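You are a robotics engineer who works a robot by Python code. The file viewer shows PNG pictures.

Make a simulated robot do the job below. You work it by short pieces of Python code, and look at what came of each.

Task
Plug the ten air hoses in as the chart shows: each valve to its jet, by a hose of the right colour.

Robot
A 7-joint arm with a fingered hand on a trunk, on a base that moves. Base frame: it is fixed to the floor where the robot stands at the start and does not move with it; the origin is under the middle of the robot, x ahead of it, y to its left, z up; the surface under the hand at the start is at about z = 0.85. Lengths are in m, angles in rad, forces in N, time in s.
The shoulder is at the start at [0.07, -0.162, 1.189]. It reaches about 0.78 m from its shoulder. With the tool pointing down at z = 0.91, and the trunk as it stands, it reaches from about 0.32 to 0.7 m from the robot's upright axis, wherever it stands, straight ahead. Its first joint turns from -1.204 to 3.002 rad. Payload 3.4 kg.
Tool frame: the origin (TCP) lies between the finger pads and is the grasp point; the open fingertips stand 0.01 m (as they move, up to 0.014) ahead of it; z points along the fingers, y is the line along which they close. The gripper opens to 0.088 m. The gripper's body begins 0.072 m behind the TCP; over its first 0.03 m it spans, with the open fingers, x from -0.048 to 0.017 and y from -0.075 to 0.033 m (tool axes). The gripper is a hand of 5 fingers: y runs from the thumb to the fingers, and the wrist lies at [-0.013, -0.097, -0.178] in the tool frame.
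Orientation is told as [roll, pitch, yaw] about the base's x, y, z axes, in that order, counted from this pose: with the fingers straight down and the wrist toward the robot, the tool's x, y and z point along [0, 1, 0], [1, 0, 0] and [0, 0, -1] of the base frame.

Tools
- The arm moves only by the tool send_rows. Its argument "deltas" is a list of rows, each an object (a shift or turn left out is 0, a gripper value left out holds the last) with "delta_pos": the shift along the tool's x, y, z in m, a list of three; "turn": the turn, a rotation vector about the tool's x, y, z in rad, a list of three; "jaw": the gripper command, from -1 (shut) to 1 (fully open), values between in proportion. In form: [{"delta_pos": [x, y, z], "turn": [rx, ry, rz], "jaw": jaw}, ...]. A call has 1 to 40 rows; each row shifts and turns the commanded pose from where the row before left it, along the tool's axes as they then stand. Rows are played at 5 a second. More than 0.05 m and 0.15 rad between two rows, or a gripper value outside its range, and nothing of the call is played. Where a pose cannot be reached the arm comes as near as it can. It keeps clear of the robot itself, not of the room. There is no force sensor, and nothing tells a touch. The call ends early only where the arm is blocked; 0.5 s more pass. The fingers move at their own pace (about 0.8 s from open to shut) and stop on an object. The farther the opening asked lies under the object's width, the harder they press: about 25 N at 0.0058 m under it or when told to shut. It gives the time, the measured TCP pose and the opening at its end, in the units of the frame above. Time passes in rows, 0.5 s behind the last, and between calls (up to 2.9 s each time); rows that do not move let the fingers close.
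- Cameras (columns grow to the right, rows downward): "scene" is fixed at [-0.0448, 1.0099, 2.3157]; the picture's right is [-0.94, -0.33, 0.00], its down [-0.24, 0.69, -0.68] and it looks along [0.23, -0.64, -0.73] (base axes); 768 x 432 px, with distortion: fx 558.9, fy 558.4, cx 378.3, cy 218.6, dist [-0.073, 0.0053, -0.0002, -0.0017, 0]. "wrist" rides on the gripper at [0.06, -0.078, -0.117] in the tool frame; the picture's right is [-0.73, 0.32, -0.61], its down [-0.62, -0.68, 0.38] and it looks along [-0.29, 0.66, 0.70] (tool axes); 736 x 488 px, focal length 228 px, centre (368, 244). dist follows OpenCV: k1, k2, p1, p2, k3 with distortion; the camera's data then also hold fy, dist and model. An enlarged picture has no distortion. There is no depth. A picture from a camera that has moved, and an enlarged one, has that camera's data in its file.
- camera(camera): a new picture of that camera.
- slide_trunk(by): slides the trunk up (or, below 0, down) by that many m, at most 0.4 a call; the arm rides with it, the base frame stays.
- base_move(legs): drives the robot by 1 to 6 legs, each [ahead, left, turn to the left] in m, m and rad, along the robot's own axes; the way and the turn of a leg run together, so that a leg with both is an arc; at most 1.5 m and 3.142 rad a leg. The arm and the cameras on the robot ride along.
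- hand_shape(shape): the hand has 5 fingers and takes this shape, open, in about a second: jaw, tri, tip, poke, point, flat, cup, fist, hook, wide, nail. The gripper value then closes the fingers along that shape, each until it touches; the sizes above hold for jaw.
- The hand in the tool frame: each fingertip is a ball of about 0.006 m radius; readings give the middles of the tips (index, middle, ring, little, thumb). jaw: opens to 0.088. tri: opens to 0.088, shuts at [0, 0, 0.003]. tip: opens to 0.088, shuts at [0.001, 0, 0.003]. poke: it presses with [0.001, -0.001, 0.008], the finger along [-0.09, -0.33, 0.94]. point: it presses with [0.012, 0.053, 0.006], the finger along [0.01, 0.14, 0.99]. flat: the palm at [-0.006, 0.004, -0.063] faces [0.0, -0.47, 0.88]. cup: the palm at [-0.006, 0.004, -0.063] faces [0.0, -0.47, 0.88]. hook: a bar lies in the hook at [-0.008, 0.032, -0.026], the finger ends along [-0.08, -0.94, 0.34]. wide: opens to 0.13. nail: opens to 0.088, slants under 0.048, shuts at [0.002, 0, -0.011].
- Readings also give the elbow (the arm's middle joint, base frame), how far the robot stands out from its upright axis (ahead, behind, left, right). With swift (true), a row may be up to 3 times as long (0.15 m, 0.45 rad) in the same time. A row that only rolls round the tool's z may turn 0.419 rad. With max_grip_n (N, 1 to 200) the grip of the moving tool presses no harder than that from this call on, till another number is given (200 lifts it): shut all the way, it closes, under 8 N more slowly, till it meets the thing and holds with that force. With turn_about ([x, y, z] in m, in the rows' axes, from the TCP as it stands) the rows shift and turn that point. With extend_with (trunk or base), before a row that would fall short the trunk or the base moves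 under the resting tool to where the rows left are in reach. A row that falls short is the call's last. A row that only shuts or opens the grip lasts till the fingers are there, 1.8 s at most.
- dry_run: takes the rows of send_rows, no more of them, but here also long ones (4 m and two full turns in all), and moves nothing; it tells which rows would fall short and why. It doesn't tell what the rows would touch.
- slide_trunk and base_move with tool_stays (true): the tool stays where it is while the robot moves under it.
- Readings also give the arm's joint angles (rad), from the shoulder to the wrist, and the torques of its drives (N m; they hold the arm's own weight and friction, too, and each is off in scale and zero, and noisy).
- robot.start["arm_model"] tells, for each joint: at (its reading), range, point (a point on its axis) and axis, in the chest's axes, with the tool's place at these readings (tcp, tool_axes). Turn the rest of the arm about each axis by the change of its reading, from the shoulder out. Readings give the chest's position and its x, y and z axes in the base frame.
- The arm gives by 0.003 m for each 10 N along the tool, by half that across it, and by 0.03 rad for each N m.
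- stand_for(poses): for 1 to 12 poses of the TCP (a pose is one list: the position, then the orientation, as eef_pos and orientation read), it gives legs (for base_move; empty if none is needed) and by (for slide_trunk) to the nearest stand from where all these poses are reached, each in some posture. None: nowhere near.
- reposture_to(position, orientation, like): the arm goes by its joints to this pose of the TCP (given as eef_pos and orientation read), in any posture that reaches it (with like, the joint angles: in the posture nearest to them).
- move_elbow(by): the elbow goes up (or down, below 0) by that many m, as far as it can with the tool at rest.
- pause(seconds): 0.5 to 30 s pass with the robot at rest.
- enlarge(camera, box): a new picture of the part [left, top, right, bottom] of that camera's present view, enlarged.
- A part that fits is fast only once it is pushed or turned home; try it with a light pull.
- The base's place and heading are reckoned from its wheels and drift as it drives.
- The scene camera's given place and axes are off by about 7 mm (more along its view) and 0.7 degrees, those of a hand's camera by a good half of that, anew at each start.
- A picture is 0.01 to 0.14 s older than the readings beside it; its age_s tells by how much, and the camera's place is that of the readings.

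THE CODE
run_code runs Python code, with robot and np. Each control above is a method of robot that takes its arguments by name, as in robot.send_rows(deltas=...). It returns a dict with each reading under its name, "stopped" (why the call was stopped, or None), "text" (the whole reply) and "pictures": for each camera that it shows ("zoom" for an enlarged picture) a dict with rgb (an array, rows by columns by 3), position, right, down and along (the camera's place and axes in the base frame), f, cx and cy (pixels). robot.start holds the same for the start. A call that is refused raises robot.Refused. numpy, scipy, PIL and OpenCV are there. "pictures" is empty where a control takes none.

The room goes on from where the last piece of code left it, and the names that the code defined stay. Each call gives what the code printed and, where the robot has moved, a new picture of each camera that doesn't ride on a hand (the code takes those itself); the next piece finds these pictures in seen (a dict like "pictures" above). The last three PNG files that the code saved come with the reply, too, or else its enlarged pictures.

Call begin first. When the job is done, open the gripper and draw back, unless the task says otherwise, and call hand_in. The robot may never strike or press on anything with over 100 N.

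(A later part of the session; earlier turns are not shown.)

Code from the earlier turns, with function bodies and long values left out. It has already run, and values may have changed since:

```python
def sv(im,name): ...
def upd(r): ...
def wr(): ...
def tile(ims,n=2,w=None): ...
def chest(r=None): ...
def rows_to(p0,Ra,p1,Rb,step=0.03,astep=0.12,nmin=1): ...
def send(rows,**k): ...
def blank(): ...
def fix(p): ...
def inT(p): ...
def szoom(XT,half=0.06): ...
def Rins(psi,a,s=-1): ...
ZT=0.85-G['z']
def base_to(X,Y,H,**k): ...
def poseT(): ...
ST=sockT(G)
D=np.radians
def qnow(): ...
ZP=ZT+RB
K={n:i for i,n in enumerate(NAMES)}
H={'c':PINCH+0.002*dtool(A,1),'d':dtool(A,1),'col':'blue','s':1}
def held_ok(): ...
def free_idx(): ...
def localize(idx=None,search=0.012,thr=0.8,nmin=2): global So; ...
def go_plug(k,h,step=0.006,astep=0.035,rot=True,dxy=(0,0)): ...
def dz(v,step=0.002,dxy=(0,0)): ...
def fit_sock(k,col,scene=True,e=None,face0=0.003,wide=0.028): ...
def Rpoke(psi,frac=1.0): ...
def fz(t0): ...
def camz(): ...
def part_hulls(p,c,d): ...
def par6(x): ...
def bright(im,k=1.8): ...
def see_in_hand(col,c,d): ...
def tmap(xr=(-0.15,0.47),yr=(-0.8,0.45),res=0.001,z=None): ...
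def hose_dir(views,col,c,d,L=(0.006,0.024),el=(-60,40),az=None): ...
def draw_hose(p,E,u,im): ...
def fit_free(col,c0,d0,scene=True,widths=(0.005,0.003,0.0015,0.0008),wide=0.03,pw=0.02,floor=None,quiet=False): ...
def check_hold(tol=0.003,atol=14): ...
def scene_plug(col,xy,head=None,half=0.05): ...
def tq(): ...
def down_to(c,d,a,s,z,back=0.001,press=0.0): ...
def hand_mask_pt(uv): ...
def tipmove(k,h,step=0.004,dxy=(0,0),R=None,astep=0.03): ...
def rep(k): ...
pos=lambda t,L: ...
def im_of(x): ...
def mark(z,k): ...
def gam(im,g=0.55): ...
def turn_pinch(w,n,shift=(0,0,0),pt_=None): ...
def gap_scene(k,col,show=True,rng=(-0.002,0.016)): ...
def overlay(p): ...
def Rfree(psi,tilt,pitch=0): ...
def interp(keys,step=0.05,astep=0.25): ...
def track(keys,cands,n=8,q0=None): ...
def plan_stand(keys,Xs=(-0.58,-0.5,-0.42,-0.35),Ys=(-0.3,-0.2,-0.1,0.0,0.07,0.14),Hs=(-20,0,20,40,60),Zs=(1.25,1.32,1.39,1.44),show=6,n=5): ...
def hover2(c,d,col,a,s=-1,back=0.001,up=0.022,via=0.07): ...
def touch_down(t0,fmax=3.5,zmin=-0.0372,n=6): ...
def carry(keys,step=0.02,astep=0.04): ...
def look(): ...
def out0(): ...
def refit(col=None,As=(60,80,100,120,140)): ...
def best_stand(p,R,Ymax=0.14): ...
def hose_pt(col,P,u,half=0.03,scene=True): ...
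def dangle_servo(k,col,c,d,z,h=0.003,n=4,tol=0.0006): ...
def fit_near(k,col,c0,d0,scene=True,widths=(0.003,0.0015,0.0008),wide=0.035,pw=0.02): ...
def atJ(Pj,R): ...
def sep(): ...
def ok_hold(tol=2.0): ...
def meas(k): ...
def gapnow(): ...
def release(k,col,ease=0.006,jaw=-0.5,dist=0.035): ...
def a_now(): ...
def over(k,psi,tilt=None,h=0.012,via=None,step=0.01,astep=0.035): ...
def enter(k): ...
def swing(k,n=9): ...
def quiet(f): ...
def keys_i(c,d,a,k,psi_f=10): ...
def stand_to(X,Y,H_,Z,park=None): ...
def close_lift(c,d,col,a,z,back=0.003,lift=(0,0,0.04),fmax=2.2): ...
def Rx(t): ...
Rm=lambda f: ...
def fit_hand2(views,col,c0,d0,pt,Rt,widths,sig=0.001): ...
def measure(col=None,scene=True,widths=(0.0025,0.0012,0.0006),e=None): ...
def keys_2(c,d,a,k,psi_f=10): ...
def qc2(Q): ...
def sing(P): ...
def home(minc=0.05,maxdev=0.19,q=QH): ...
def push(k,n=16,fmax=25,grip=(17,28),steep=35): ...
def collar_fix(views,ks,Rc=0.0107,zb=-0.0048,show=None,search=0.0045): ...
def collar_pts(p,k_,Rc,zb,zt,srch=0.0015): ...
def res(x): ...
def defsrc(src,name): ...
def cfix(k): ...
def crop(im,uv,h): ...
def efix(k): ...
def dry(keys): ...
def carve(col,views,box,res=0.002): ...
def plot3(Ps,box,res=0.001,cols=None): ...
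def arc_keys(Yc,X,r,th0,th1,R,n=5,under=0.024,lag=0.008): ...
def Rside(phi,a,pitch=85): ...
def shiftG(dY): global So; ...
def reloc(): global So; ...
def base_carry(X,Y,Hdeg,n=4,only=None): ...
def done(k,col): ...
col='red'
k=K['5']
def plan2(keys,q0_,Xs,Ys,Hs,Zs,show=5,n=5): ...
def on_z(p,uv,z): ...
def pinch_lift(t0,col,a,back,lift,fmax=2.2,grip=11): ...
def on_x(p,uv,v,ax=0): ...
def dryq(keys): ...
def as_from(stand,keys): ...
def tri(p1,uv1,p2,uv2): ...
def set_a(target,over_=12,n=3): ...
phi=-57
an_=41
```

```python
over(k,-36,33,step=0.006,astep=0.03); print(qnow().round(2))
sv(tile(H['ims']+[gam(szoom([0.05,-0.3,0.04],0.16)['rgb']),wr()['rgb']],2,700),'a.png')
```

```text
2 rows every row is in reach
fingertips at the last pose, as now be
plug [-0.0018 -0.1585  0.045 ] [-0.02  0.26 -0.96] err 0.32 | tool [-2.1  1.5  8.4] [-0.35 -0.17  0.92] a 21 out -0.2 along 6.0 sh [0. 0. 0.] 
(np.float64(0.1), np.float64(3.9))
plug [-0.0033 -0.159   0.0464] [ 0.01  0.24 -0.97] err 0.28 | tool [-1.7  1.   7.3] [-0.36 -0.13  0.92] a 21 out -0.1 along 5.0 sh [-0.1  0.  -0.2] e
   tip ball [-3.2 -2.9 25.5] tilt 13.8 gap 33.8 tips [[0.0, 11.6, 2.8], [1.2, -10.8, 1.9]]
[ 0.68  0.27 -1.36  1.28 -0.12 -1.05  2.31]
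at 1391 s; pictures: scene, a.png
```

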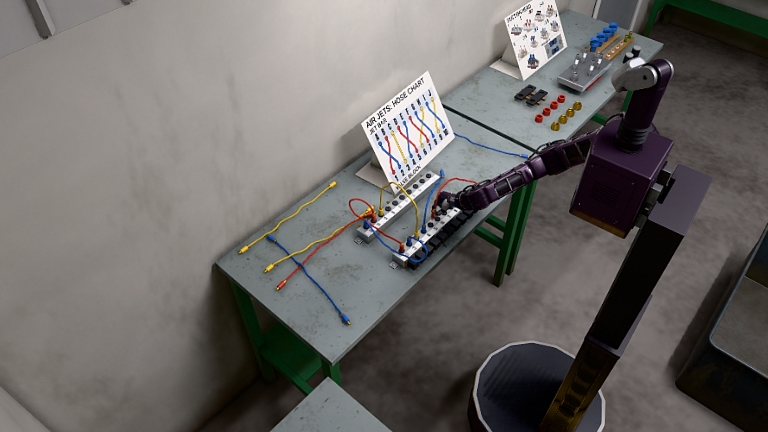

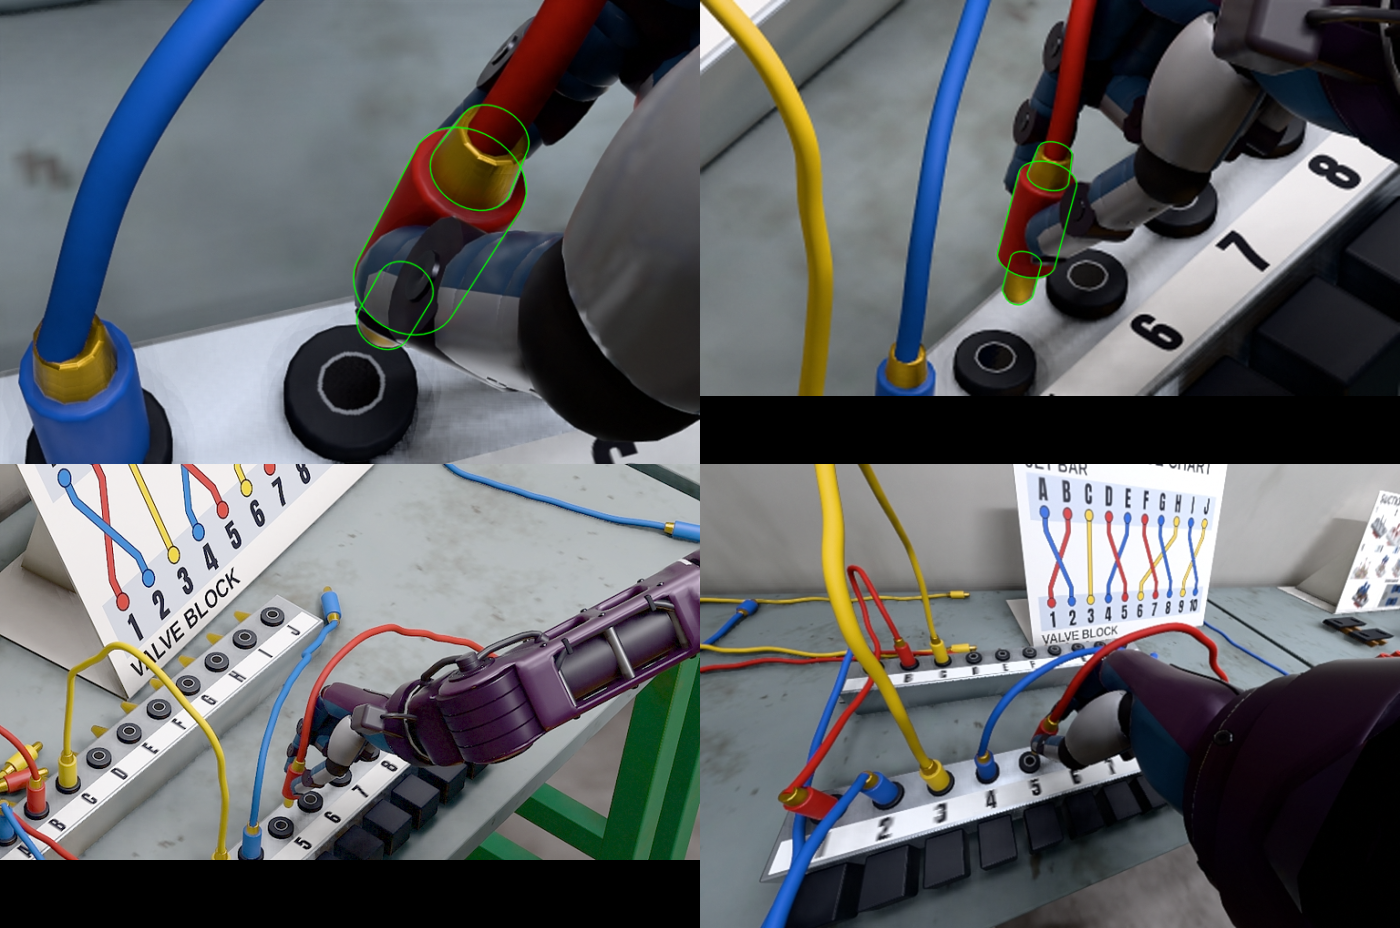

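```python
def insert(k,col):
    tp=enter(k)
    if not(np.linalg.norm(tp[:2])<0.0025 and tp[2]<0.002): print('not entered'); return False
    swing(k)
    if np.degrees(np.arccos(-H['dw'][2]))>7 or gapnow()>0.0095: print('not upright'); return False
    return push(k)
def finish(k,col):
    g,im=release(k,col); g2,im2=gap_scene(k,col); sv(tile(im+[im2,wr()['rgb']],2,700),'a.png'); return g,g2
ok=insert(k,col); print(ok)
if ok: finish(k,col)
else: sv(tile(H['ims'],2,700),'a.png')
```

```text
plug [-0.0002 -0.1559  0.0292] [ 0.    0.24 -0.97] err 0.26 | tool [-1.6  0.9  7.2] [-0.36 -0.14  0.92] a 21 out -0.1 along 4.9 sh [ 0.   0.1 -0.2] e
   tip ball [-0.1  0.3  8.4] tilt 14.1 gap 16.6 tips [[0.0, 11.6, 2.8], [1.2, -10.8, 1.9]]
plug [-0.0007 -0.1552  0.0229] [ 0.01  0.21 -0.98] err 0.31 | tool [-1.4  0.8  6.3] [-0.38 -0.11  0.92] a 23 out -0.1 along 4.1 sh [ 0.  -0.1 -0.3] e
   tip ball [-0.6  0.2  1.9] tilt 12.0 gap 10.2 tips [[0.0, 11.6, 2.8], [1.2, -10.8, 1.9]]
fz 2.7
plug [ 0.0003 -0.1553  0.0221] [-0.03  0.21 -0.98] err 0.30 | tool [-1.3  0.9  6.3] [-0.4  -0.15  0.9 ] a 24 out 0.0 along 4.0 sh [ 0.1  0.1 -0.4] e
   tip ball [-0.4  0.2  1.1] tilt 12.4 gap 9.4 tips [[0.0, 11.6, 2.8], [1.9, -10.2, 1.8]]
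fz 2.9
plug [ 0.0007 -0.1542  0.0217] [-0.05  0.16 -0.99] err 0.30 | tool [-1.6  1.1  6.2] [-0.45 -0.13  0.88] a 27 out -0.0 along 3.9 sh [ 0.1 -0.2 -0.3] e
   tip ball [-0.4  0.3  0.5] tilt 9.9 gap 8.9 tips [[0.0, 11.6, 2.8], [1.9, -10.2, 1.8]]
fz 4.3
plug [ 0.0004 -0.1528  0.0217] [-0.04  0.12 -0.99] err 0.32 | tool [-2.   1.3  6. ] [-0.48 -0.1   0.87] a 29 out -0.3 along 4.0 sh [ 0.2 -0.  -0.4] e
   tip ball [-0.5  0.6  0.4] tilt 7.2 gap 8.8 tips [[0.3, 11.8, 2.9], [0.9, -8.9, 1.8]]
fz 2.7
plug [ 0.0001 -0.1506  0.0203] [-0.03  0.02 -1.  ] err 0.32 | tool [-2.9  1.6  5.7] [-0.54 -0.04  0.84] a 32 out -1.0 along 4.3 sh [-0.  -0.2 -0.5] e
   tip ball [-0.5  0.9 -1.2] tilt 2.2 gap 7.3 tips [[0.3, 11.8, 2.9], [-0.4, -9.0, 1.2]]
fz 2.5
   gap 7.1 top [-0.5  0.2] [0.006 0.023] out -1.1 along 4.2 fz 4.2 tcp z 0.0250 hand 33 err 0.33
   gap 6.0 top [-0.5 -0.2] [0.012 0.036] out -0.9 along 4.0 fz 6.2 tcp z 0.0242 hand 33 err 0.34
   gap 5.6 top [-0.2 -0.4] [-0.003  0.046] out -0.8 along 3.9 fz 5.4 tcp z 0.0239 hand 33 err 0.34
   gap 5.5 top [0.7 0.6] [ 0.001 -0.03 ] out -0.9 along 3.6 fz 7.8 tcp z 0.0235 hand 33 err 0.37
   gap 5.1 top [0.3 0.7] [ 0.012 -0.028] out -0.9 along 3.2 fz 10.9 tcp z 0.0226 hand 33 err 0.38
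   gap 4.6 top [0.8 0.6] [ 0.001 -0.036] out -0.9 along 3.4 fz 12.2 tcp z 0.0222 hand 33 err 0.38
   gap 1.0 top [0.5 0. ] [ 0.029 -0.027] out -0.9 along 3.3 fz 9.4 tcp z 0.0176 hand 33 err 0.39
   gap 0.9 top [ 0.4 -0.1] [ 0.039 -0.029] out -0.8 along 3.2 fz 12.2 tcp z 0.0173 hand 33 err 0.39
True
fz 4.1
5 gap -0.8 mm tilt [-0.   1.3] xy [ 0.1 -0.2] fit 0.31
5 collar gap 0.1 score 0.64 dx 0
at 1409 s; pictures: scene, a.png
```

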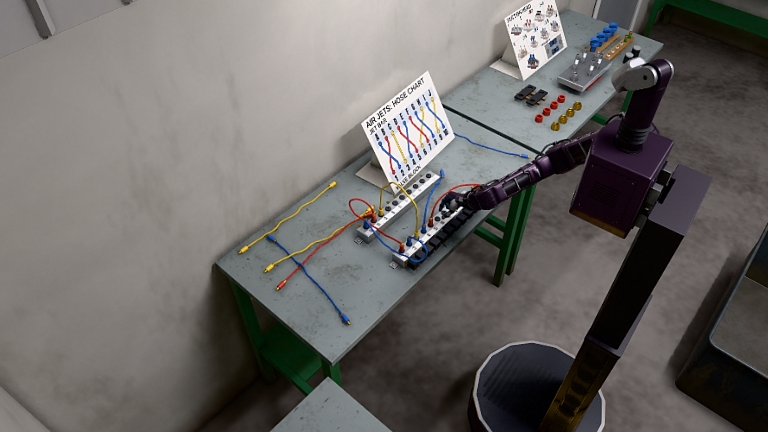

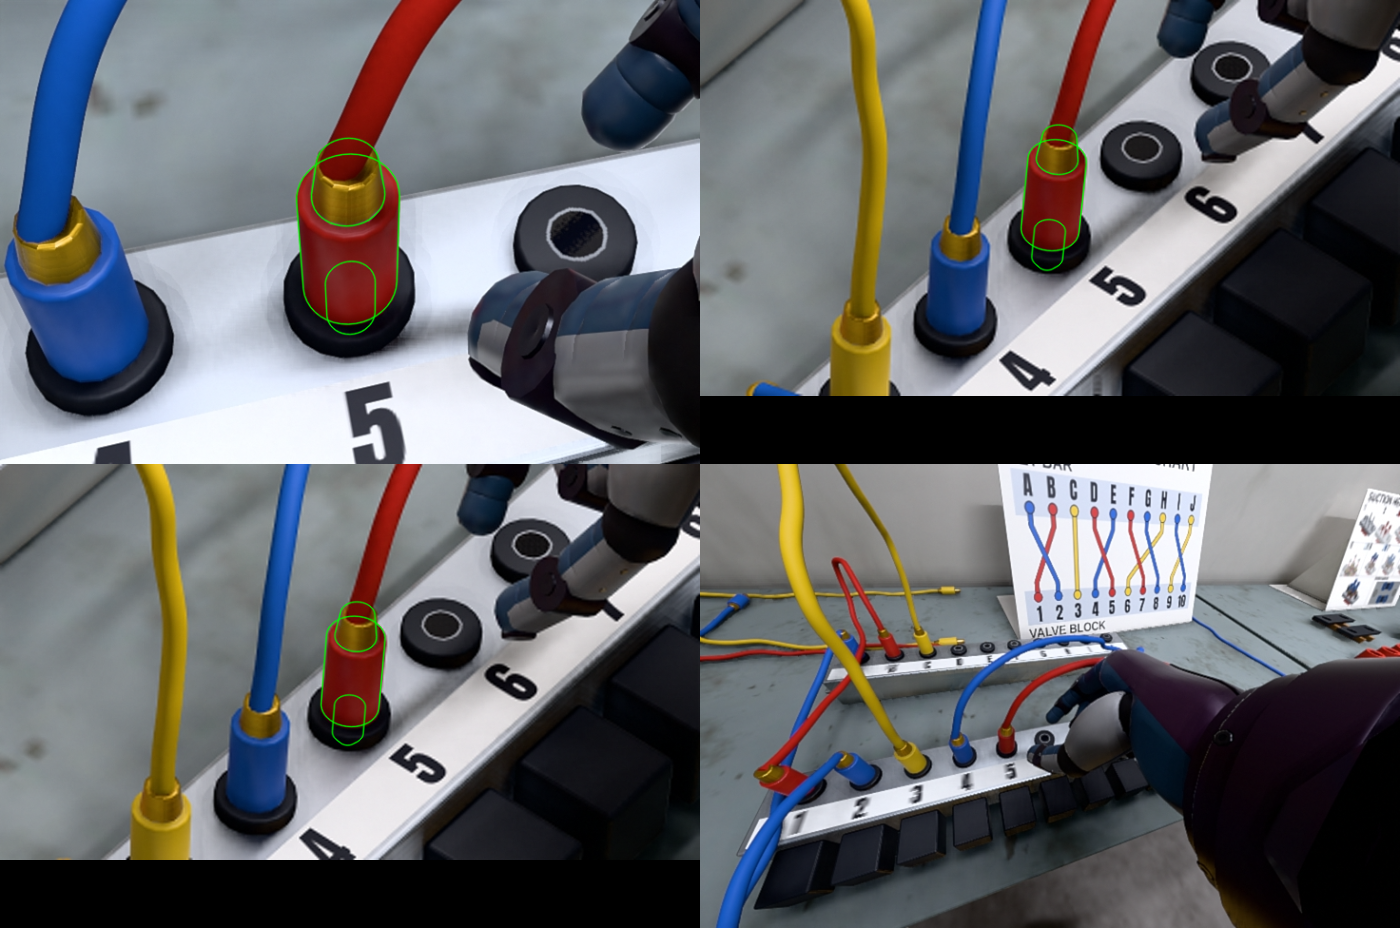

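```python
done(k,'red')
pt,Rt=poseT()
keys=[(pt+[-0.035,-0.01,0.05],None),([-0.05,-0.25,0.16],Rins(D(-25),D(20))),([0.08,-0.5,0.14],Rins(D(0),D(-5)))]
if dry(keys): carry(keys,step=0.02,astep=0.1)
print(qnow().round(2))
sv(tile([gam(szoom([0.05,-0.4,0.0],0.13)['rgb']),wr()['rgb']],2),'a.png')
```

```text
5 rows every row is in reach
fingertips at the last pose, as now be
[ 1.14  0.85 -1.57  1.14  0.92 -0.64  0.7 ]
at 1415 s; pictures: scene, a.png
```

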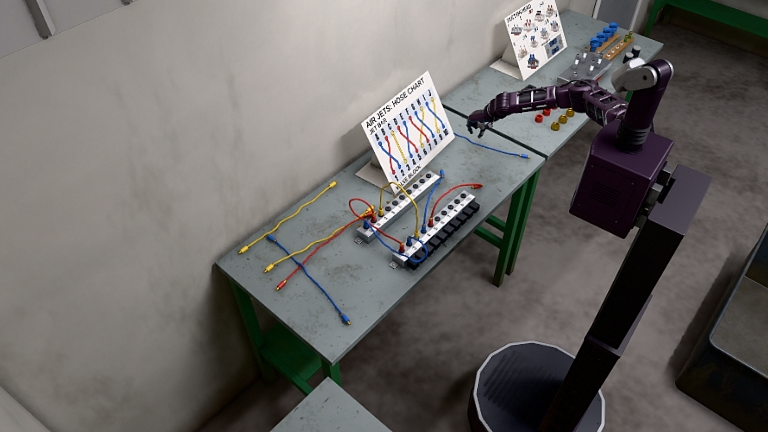

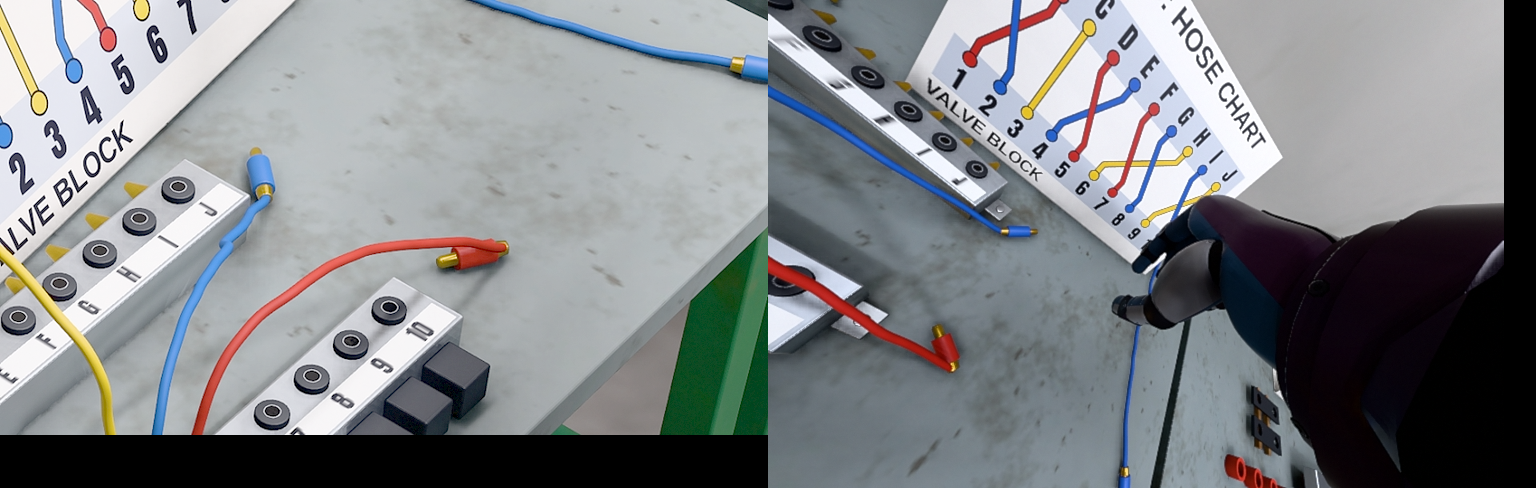

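```python
col='red'; k=K['D']
quiet(localize)
c,d,hs=scene_plug(col,(0.005,-0.445),D(50))
c,d,z,ims=fit_free(col,c,d,floor=ZT)
cb,db,hs=scene_plug('blue',(0.14,-0.42),D(-45))
sv(tile(ims,2,700),'a.png')
```

```text
scene plug [ 0.0079 -0.4453 -0.0381] [0.513 0.858 0.   ] 0.19
free plug [ 0.008  -0.4453 -0.0381] [0.512 0.859 0.001] fit 0.20 low -0.1
scene plug [ 0.1499 -0.4148 -0.0381] [ 0.719 -0.695  0.   ] 0.29
at 1415 s; pictures: a.png
```

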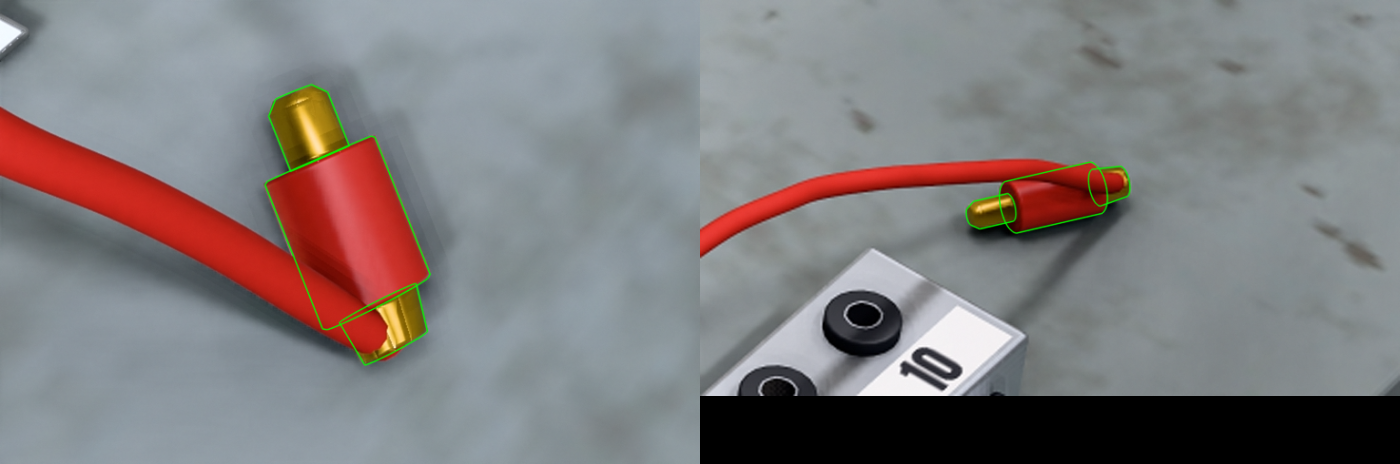

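```python
send([{'jaw':-1}],max_grip_n=8)
piv=np.array([0.0,-0.460]); keys=[]
angs=np.linspace(76,-55,9); psis=np.linspace(70,10,9)
for an,ps in zip(angs,psis):
    r_=0.037+(0.016 if an>75 else 0.004 if an>55 else 0)
    keys.append((np.r_[piv+r_*np.array([np.cos(D(an)),np.sin(D(an))]),-0.0335],Rins(D(ps),D(18))))
keys.insert(1,(np.r_[0.012,-0.419,-0.0335],keys[0][1]))
pre=[(keys[0][0]+[0.04,-0.02,0.07],keys[0][1]),(keys[0][0]+[0.012,0,0.02],keys[0][1])]
if dry(pre+keys):
    carry(pre,step=0.02,astep=0.1); carry(keys[:1],step=0.005); print(poseT()[0].round(4))
    a1=gam(szoom([0.01,-0.44,-0.02],0.05)['rgb'])
    carry(keys[1:],step=0.005,astep=0.05); pt,Rt=poseT(); carry([(pt+[0.008,0.0,0.004],None),(pt+[0.02,-0.01,0.06],None)],step=0.01)
    sv(tile([a1,gam(szoom([0.01,-0.46,-0.02],0.06)['rgb'])],2),'a.png')
else: blank()
```

```text
15 rows would fall short: row 2, 3, 4, 5, 6, 7, 8, 9, 10, 11, 12, 13, 14, 15 (row 2: the arm is stretched; short by 0.004 m and 0.035 rad; the last pose is in reach with the trunk moved by -0.15 m; with extend_with the robot looks for a place from which the rows are in reach)
fingertips at the last pose, as now bent (base frame): [[0.115, -0.595, 0.857], [0.102, -0.614, 0.897], [0.095, -0.628, 0.899], [0.092, -0.638, 0.901], [0.107, -0.594, 0.857]]
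at 1416 s; pictures: scene, n.png
```

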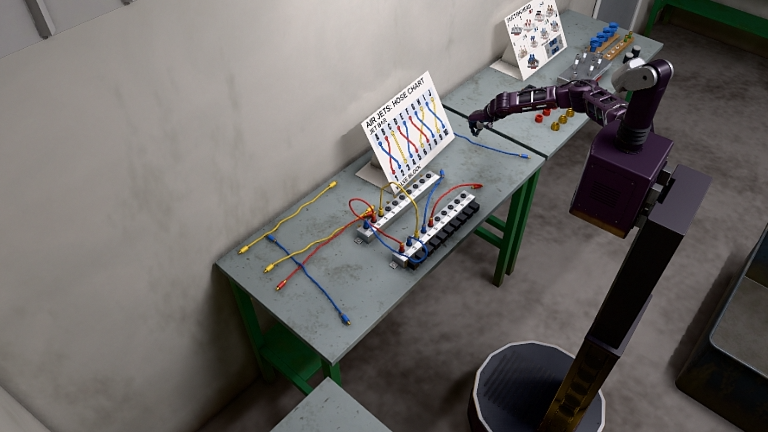

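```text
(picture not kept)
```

```python
c_=np.array([0.003,-0.48,ZP]); d_=np.array([np.cos(D(-80)),np.sin(D(-80)),0])
kk=[keys[0],keys[4],keys[-1]]+keys_2(c_,d_,62,k,10)
st,qs=plan_stand(kk,Xs=(-0.55,-0.48,-0.41,-0.35),Ys=(-0.35,-0.25,-0.15,-0.05),Hs=(0,20,40),Zs=(1.25,1.32,1.39))
blank()
```

```text
here [32.37 40.   36.77 31.46]
[-0.35 -0.15] 0 1.39 score 1.42 worst 0.99 [ 0.85  0.85 -1.83  0.98 -0.51  0.84  1.41] [ 0.63  0.37 -1.22  1.19  0.75 -0.39  0.85]
[-0.41 -0.25] 20 1.39 score 1.95 worst 1.34 [ 0.2   0.91 -0.74  1.12  2.   -0.89 -1.32] [ 0.6   0.38 -0.96  1.03  0.64 -0.39  0.96]
[-0.41 -0.15] 0 1.32 score 2.06 worst 1.39 [ 0.87  0.87 -1.47  1.01  2.26 -1.05 -1.43] [ 0.86  0.37 -1.3   1.16  0.99 -0.47  0.79]
[-0.35 -0.25] 0 1.39 score 2.18 worst 1.54 [ 0.59  0.78 -1.33  1.23  1.97 -0.78 -1.21] [ 0.59  0.07 -1.08  1.    0.54 -0.46  0.86]
[-0.41 -0.35] 20 1.39 score 2.70 worst 1.85 [ 0.21  0.73 -0.64  1.26  1.61 -0.87 -0.98] [ 0.72  0.05 -0.89  0.63  0.58 -0.34  0.88]
[-0.48 -0.35] 40 1.39 score 2.73 worst 1.91 [ 0.37  1.08 -1.25  1.03 -0.37  0.64  1.55] [ 0.73  0.38 -0.8   0.52  1.14 -0.26  0.5 ]
at 1416 s; pictures: n.png
```

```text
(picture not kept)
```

```python
def stand(X,Y,Hd,Z,stay=True):
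    dzc=Z-chest()[0][2]
    if dzc>0.015: upd(robot.slide_trunk(by=float(dzc),tool_stays=stay))
    base_to(X,Y,D(Hd),tool_stays=stay)
    dzc=Z-chest()[0][2]
    if dzc<-0.015: upd(robot.slide_trunk(by=float(dzc),tool_stays=stay))
    print('chest %.3f'%chest()[0][2],qnow().round(2),poseT()[0].round(3))
stand(-0.39,-0.19,5,1.36)
p=reloc()
print(dryq(pre+keys+keys_2(c_,d_,62,k,10)))
sv(overlay(inT(fix(wr()))),'a.png')
```

```text
base [-0.392  -0.1936  0.0904] None
chest 1.358 [ 1.04  1.41 -1.52  2.04  0.61 -0.86  1.09] [ 0.075 -0.498  0.146]
matches [5, 4, 5]
moved -3.5 -0.2 mm
localized ['F', 'G', 'H', 'I', 'J'] res 0.01 shift [-0.1 -0.   1.1] turn [-1.1  0.5  0.1]
(True, 'every row is in reach')
at 1432 s; pictures: scene, a.png
```

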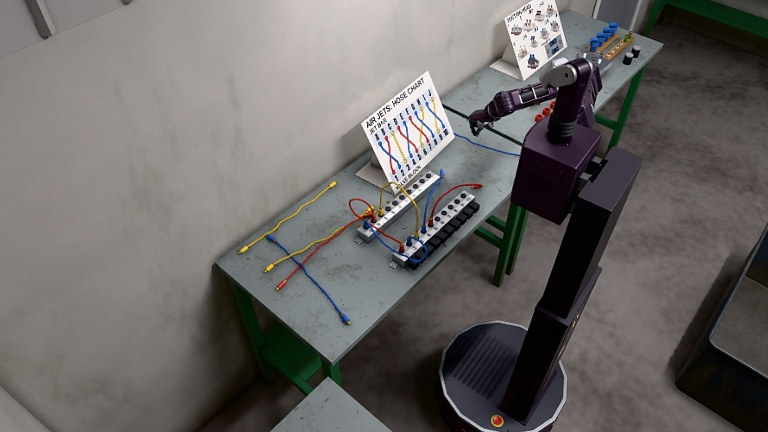

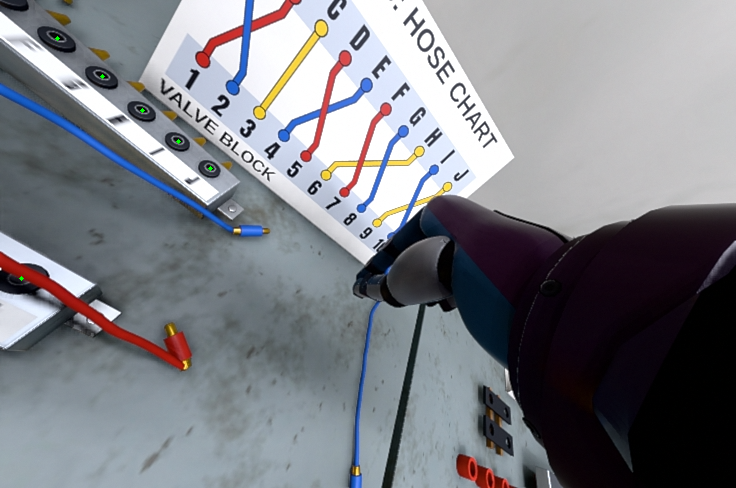

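```python
carry(pre,step=0.02,astep=0.1); carry(keys[:1],step=0.005); print(poseT()[0].round(4),qnow().round(2))
a1=gam(szoom([0.01,-0.44,-0.02],0.05)['rgb'])
carry(keys[1:],step=0.005,astep=0.05); pt,Rt=poseT(); carry([(pt+[0.008,0.0,0.004],None),(pt+[0.03,-0.02,0.06],None)],step=0.01)
sv(tile([a1,gam(szoom([0.01,-0.46,-0.02],0.06)['rgb']),wr()['rgb']],2),'a.png')
```

```text
[ 0.0126 -0.4077 -0.0317] [ 0.73  0.93 -1.46  1.15  2.26 -0.84 -1.4 ]
at 1450 s; pictures: scene, a.png
```

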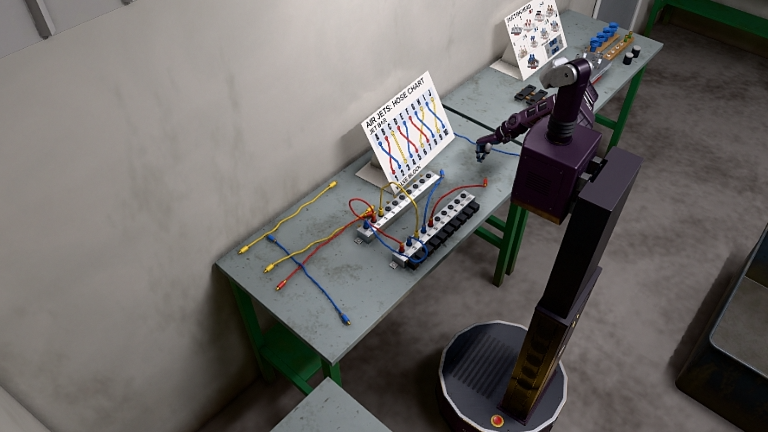

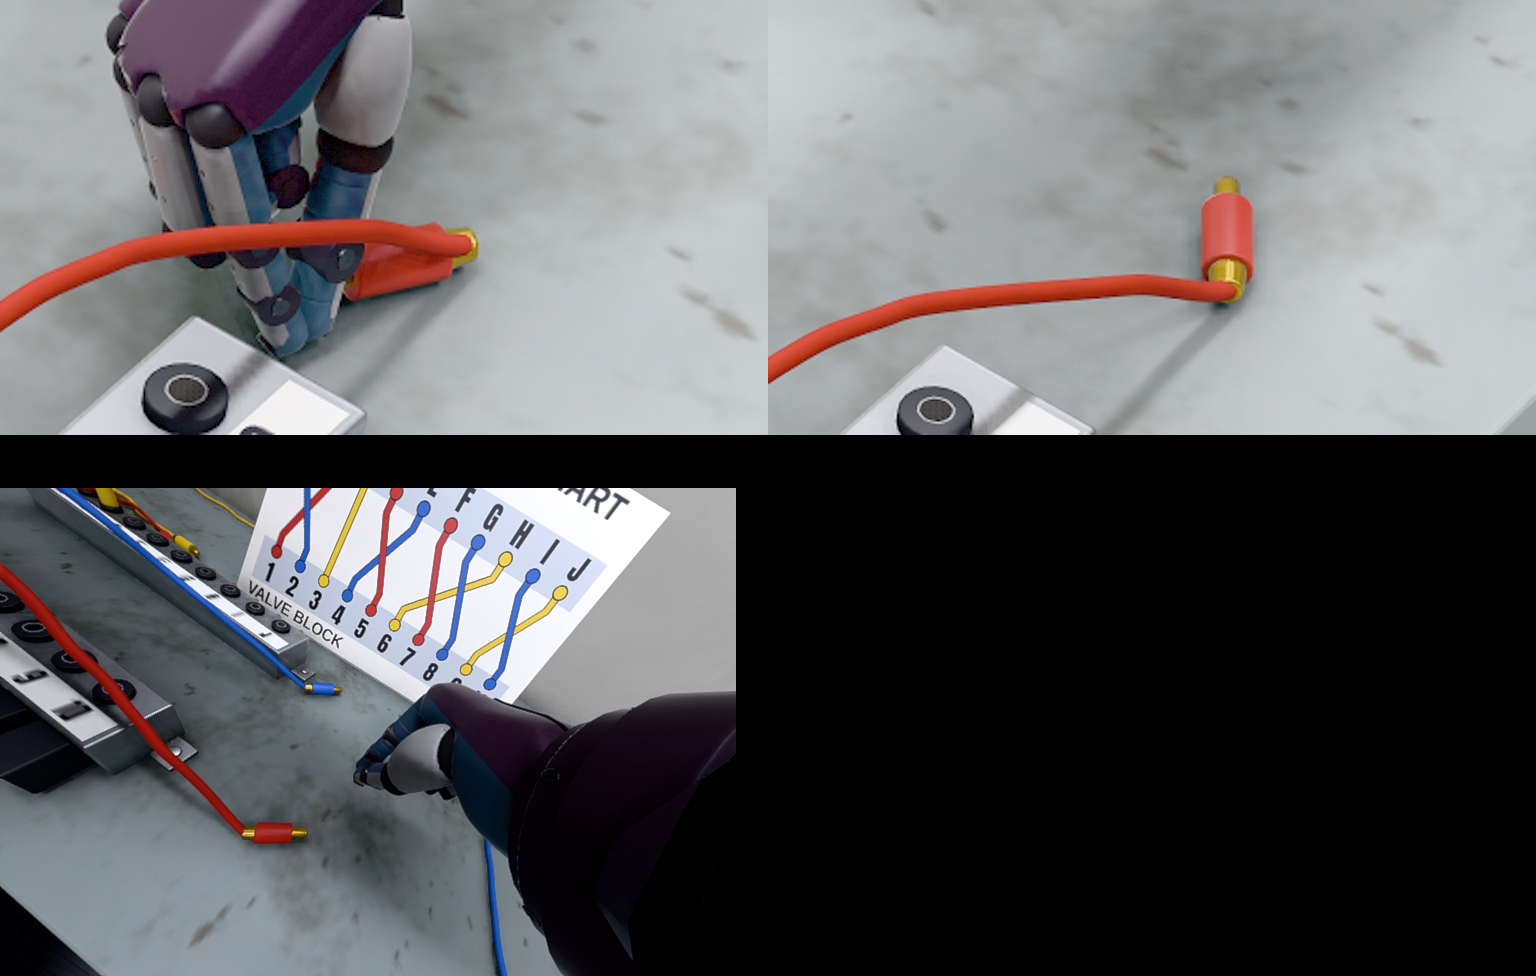

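```python
c,d,hs=scene_plug(col,(0.005,-0.485),D(-58))
a=D(60); send([{'jaw':-0.5}],max_grip_n=11)
print(dryq(keys_2(c,d,60,k,10)))
c,d,z=hover2(c,d,col,a,back=0.003,via=0.05)
close_lift(c,d,col,a,z,lift=(0,0.003,0.03))
sv(tile([H['ims'][0],gam(szoom(poseT()[0],0.07)['rgb'])],2),'a.png')
```

```text
scene plug [-0.0018 -0.4838 -0.0381] [ 0.573 -0.82   0.   ] 0.17
(True, 'every row is in reach')
plug [-0.0035 -0.4829 -0.0381] [ 0.569 -0.822  0.   ] 0.16 q [ 1.01  1.11 -2.28  1.87  2.62  0.92 -1.62]
 z -0.0323 fz -0.2
 z -0.0324 fz 0.8
 z -0.0341 fz -0.5
 z -0.0351 fz 1.8
 z -0.0349 fz 2.6
[[1.6, 12.2, 1.9], [-7.1, -3.0, -45.3], [-0.1, -10.6, 0.6]]
plug [-0.0022 -0.4784 -0.0119] [ 0.53 -0.85  0.03] err 0.24 | tool [-3.5  1.   5.4] [-0.88 -0.05  0.47] a 62 out 0.8 along 4.7 sh [0. 0. 0.] 
(np.float64(-0.2), np.float64(3.4))
at 1464 s; pictures: scene, a.png
```

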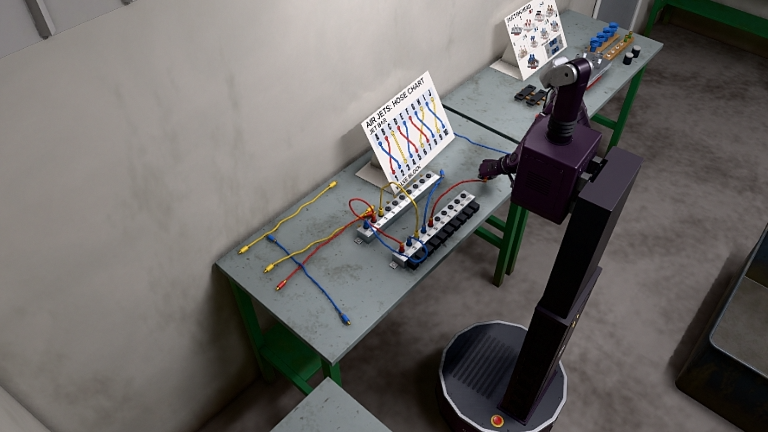

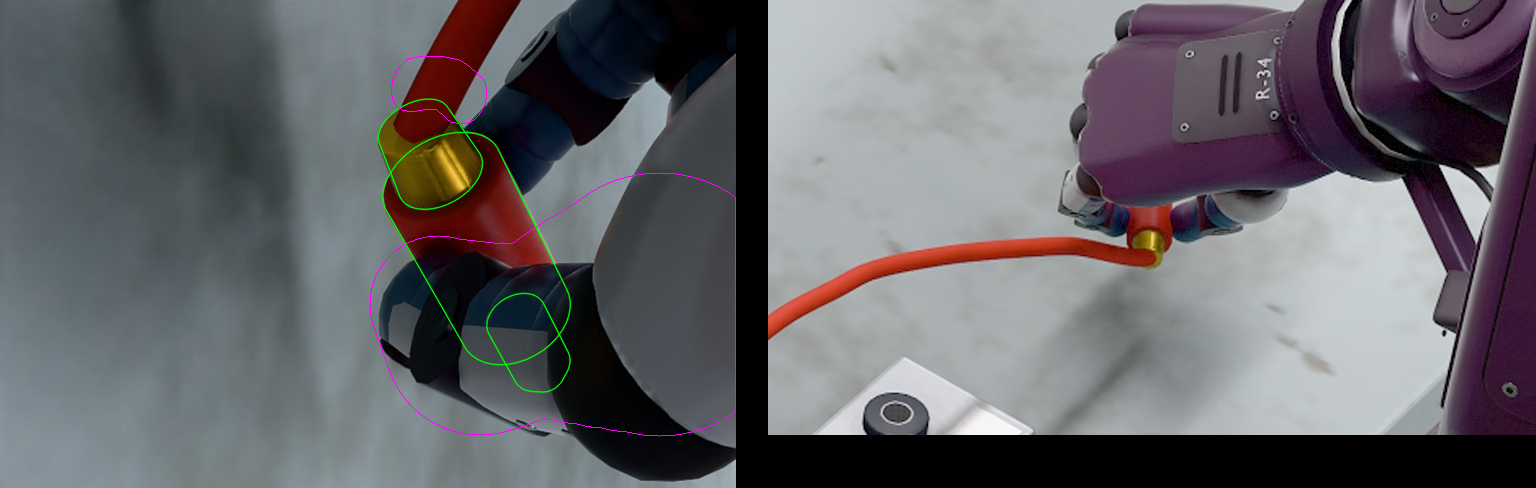

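```python
send([{'jaw':-1}],max_grip_n=14)
keys=[([0.03,-0.44,0.05],Rins(D(28),D(-8))),([0.11,-0.33,0.13],Rins(D(18),D(25))),([0.155,-0.16,0.17],Rins(D(10),D(50))),([0.16,-0.112,0.16],Rins(D(10),D(52)))]
if dry(keys+[(ST[k]+[0,0,0.03],Rins(D(10),D(52))),(ST[k]+[0,0,0.01],Rins(D(10),D(33)))]):
    carry(keys[:2],step=0.012,astep=0.05); look(); carry(keys[2:],step=0.012,astep=0.05); refit(As=(40,60,80)); print(qnow().round(2))
    sv(tile([gam(szoom([0.09,-0.16,0.09],0.13)['rgb']),H['ims'][0],wr()['rgb']],2),'a.png')
else: blank()
```

```text
9 rows would fall short: row 1, 2, 3 (row 1: joint 3, 5 at its end (1 is at the shoulder); short by 0.018 m and 0.087 rad; another posture of the arm reaches the last pose; with extend_with the robot looks for a place from which the rows are in reach)
fingertips at the last pose, as now bent (base frame): [[0.398, -0.307, 0.903], [0.376, -0.337, 0.943], [0.37, -0.351, 0.941], [0.366, -0.361, 0.939], [0.375, -0.302, 0.904]]
at 1464 s; pictures: scene, n.png
```

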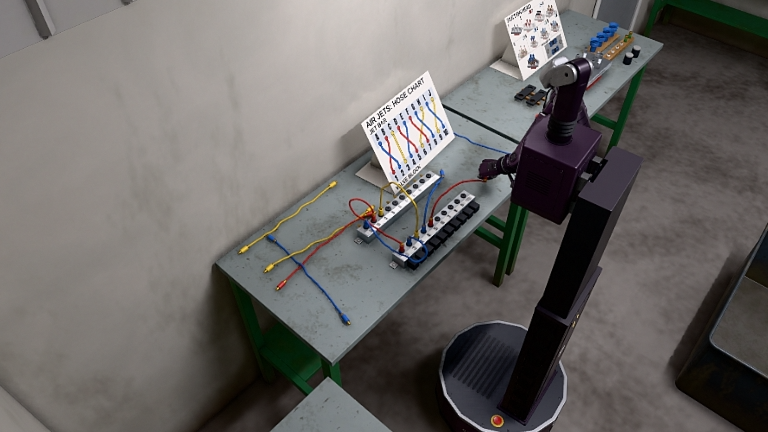

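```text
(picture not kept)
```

```python
tail=keys[1:]+[(ST[k]+[0,0,0.03],Rins(D(10),D(52))),(ST[k]+[0,0,0.01],Rins(D(10),D(33)))]
print(qnow().round(2))
for P1 in ([0.02,-0.45,0.01],[0.06,-0.44,0.04]):
    for ps,ti in ((30,10),(30,30),(50,10),(50,30),(70,20)):
        print(P1,ps,ti,dryq([(P1,Rins(D(ps),D(ti)))]+tail)[1][:110])
blank()
```

```text
[ 0.96  1.16 -2.18  1.91  2.65  0.9  -1.7 ]
[0.02, -0.45, 0.01] 30 10 every row is in reach
[0.02, -0.45, 0.01] 30 30 every row is in reach
[0.02, -0.45, 0.01] 50 10 every row is in reach
[0.02, -0.45, 0.01] 50 30 every row is in reach
[0.02, -0.45, 0.01] 70 20 every row is in reach
[0.06, -0.44, 0.04] 30 10 every row is in reach
[0.06, -0.44, 0.04] 30 30 every row is in reach
[0.06, -0.44, 0.04] 50 10 every row is in reach
[0.06, -0.44, 0.04] 50 30 every row is in reach
[0.06, -0.44, 0.04] 70 20 every row is in reach
at 1464 s; pictures: scene, n.png
```

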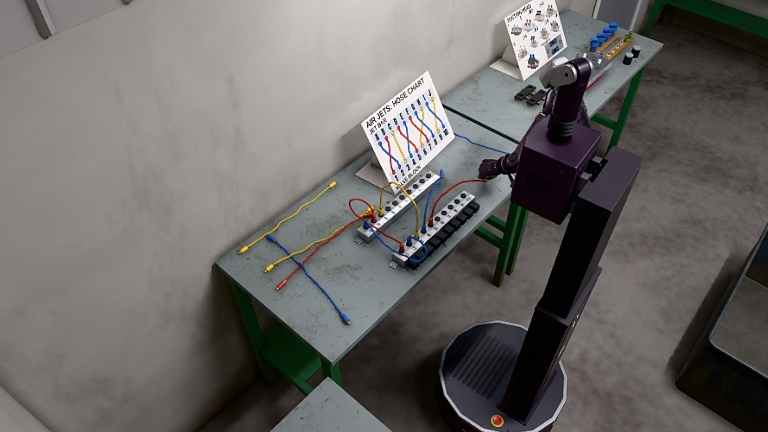

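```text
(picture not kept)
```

```python
def mkrows(keys,step,astep):
    pt,Rt=poseT(); rows=[]
    for p_,R_ in keys:
        p_=np.array(p_,float); R_=Rt if R_ is None else R_; rows+=rows_to(pt,Rt,p_,R_,step,astep); pt,Rt=p_,R_
    return rows
def safe_carry(keys,step=0.012,astep=0.05):
    rows=mkrows(keys,step,astep)
    for i in range(0,len(rows),40):
        t=robot.dry_run(deltas=rows[i:i+40])['text']
        if 'every row is in reach' not in t: raise RuntimeError('part %d: '%(i//40)+t[:250])
        r=send(rows[i:i+40])
        if r['stopped']: raise RuntimeError('stopped')
keys[0]=([0.02,-0.45,0.025],Rins(D(45),D(25)))
safe_carry(keys[:2]); look(); print(qnow().round(2)); safe_carry(keys[2:]); refit(As=(40,60,80)); print(qnow().round(2))
sv(tile([gam(szoom([0.09,-0.16,0.09],0.13)['rgb']),H['ims'][0],wr()['rgb']],2),'a.png')
```

```text
plug [ 0.1122 -0.3311  0.1234] [ 0.12 -0.64 -0.76] err 0.23 | tool [-3.6  1.3  5.2] [-0.91 -0.08  0.41] a 66 out 0.8 along 4.6 sh [0. 0. 0.] 
[ 1.78  0.9  -2.58  1.78  2.49  0.07 -0.23]
plug [ 0.1602 -0.1131  0.154 ] [ 0.01 -0.4  -0.92] err 0.24 | tool [-4.5  1.5  4.6] [-0.96 -0.06  0.26] a 75 out 0.7 along 5.0 sh [0. 0. 0.] 
(np.float64(-1.0), np.float64(3.6))
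[ 1.46  0.53 -2.13  1.56  2.58  0.19  0.11]
at 1477 s; pictures: scene, a.png
```

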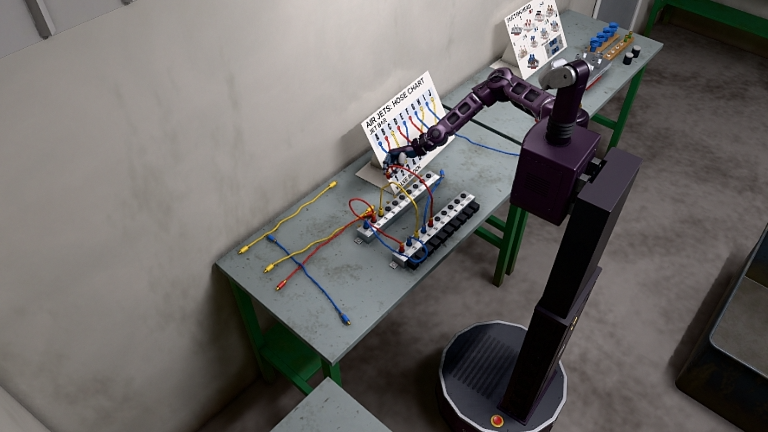

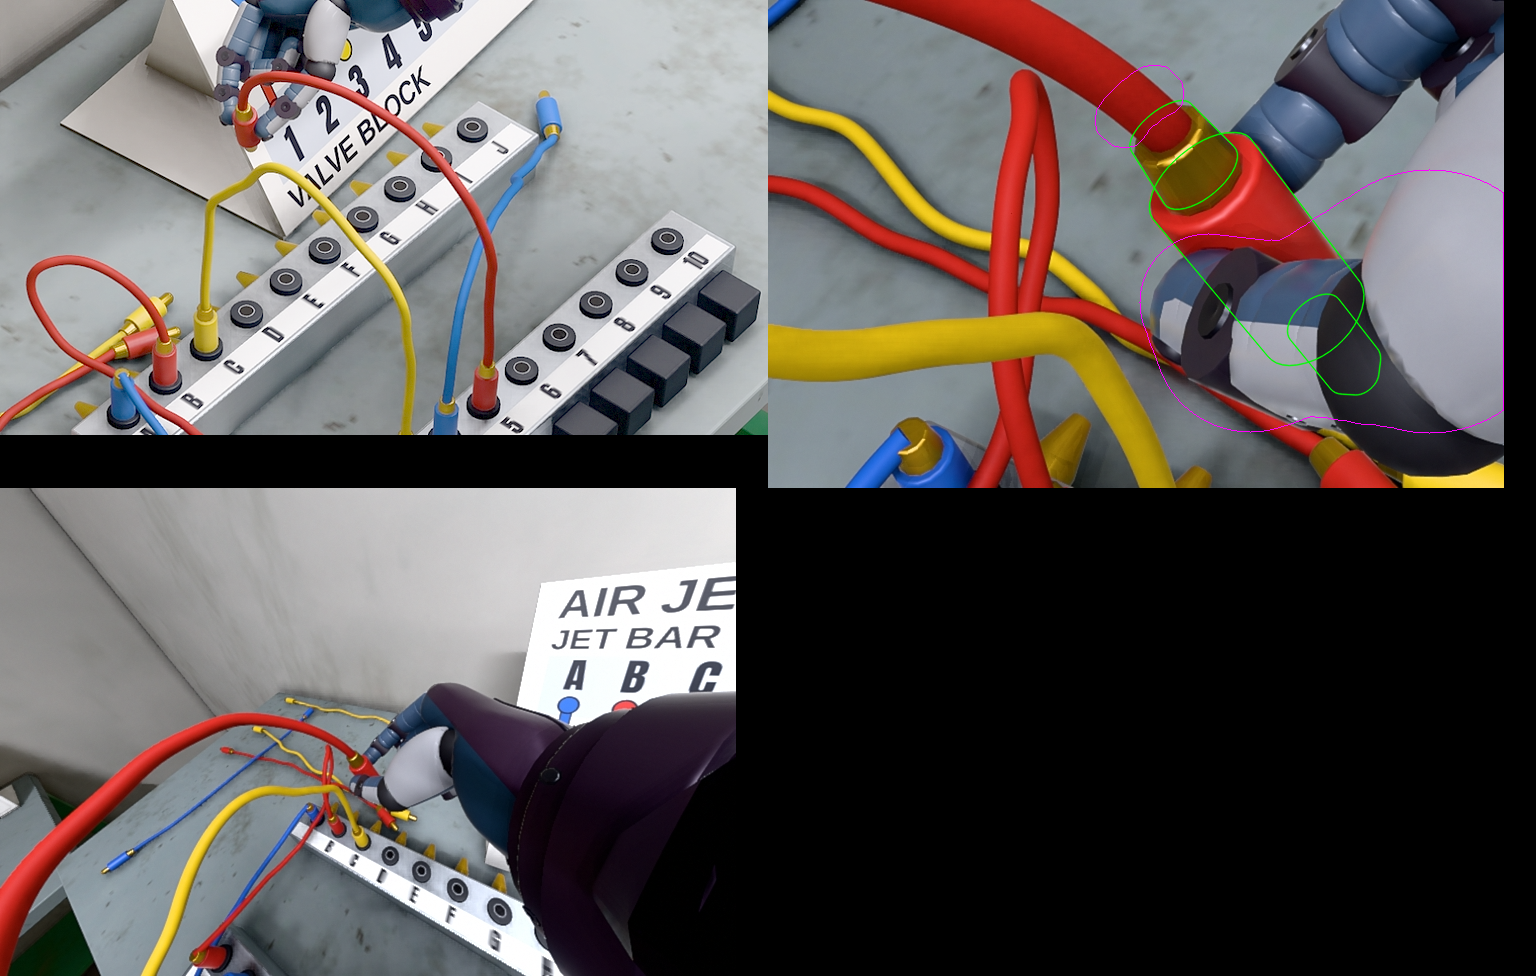

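```python
over(k,10,55,step=0.008,astep=0.03); print(qnow().round(2))
print(dryq([(ST[k]+[0,0,0.02],Rins(D(10),D(55))),(ST[k]+[0,0,0.015],Rins(D(10),D(35)))]))
sv(tile(H['ims']+[gam(szoom([0.09,-0.16,0.07],0.13)['rgb']),wr()['rgb']],2,700),'a.png')
```

```text
3 rows every row is in reach
fingertips at the last pose, as now be
plug [ 0.1565 -0.1041  0.0418] [-0.01 -0.33 -0.94] err 0.27 | tool [-4.6  1.8  4.9] [-0.96 -0.07  0.27] a 74 out 1.0 along 5.2 sh [0. 0. 0.] 
(np.float64(-1.2), np.float64(3.4))
plug [ 0.1574 -0.107   0.0439] [ 0.06 -0.21 -0.98] err 0.28 | tool [-3.5  2.2  5.3] [-0.92  0.02  0.38] a 68 out 1.2 along 4.6 sh [ 0.3 -0.1  0. ] e
   tip ball [-0.3  1.8 22.9] tilt 12.4 gap 31.2 tips [[0.0, 12.4, 2.7], [0.2, -10.0, 2.1]]
[ 0.81  0.44 -1.41  1.14  2.19 -0.13 -0.08]
(True, 'every row is in reach')
at 1480 s; pictures: scene, a.png
```

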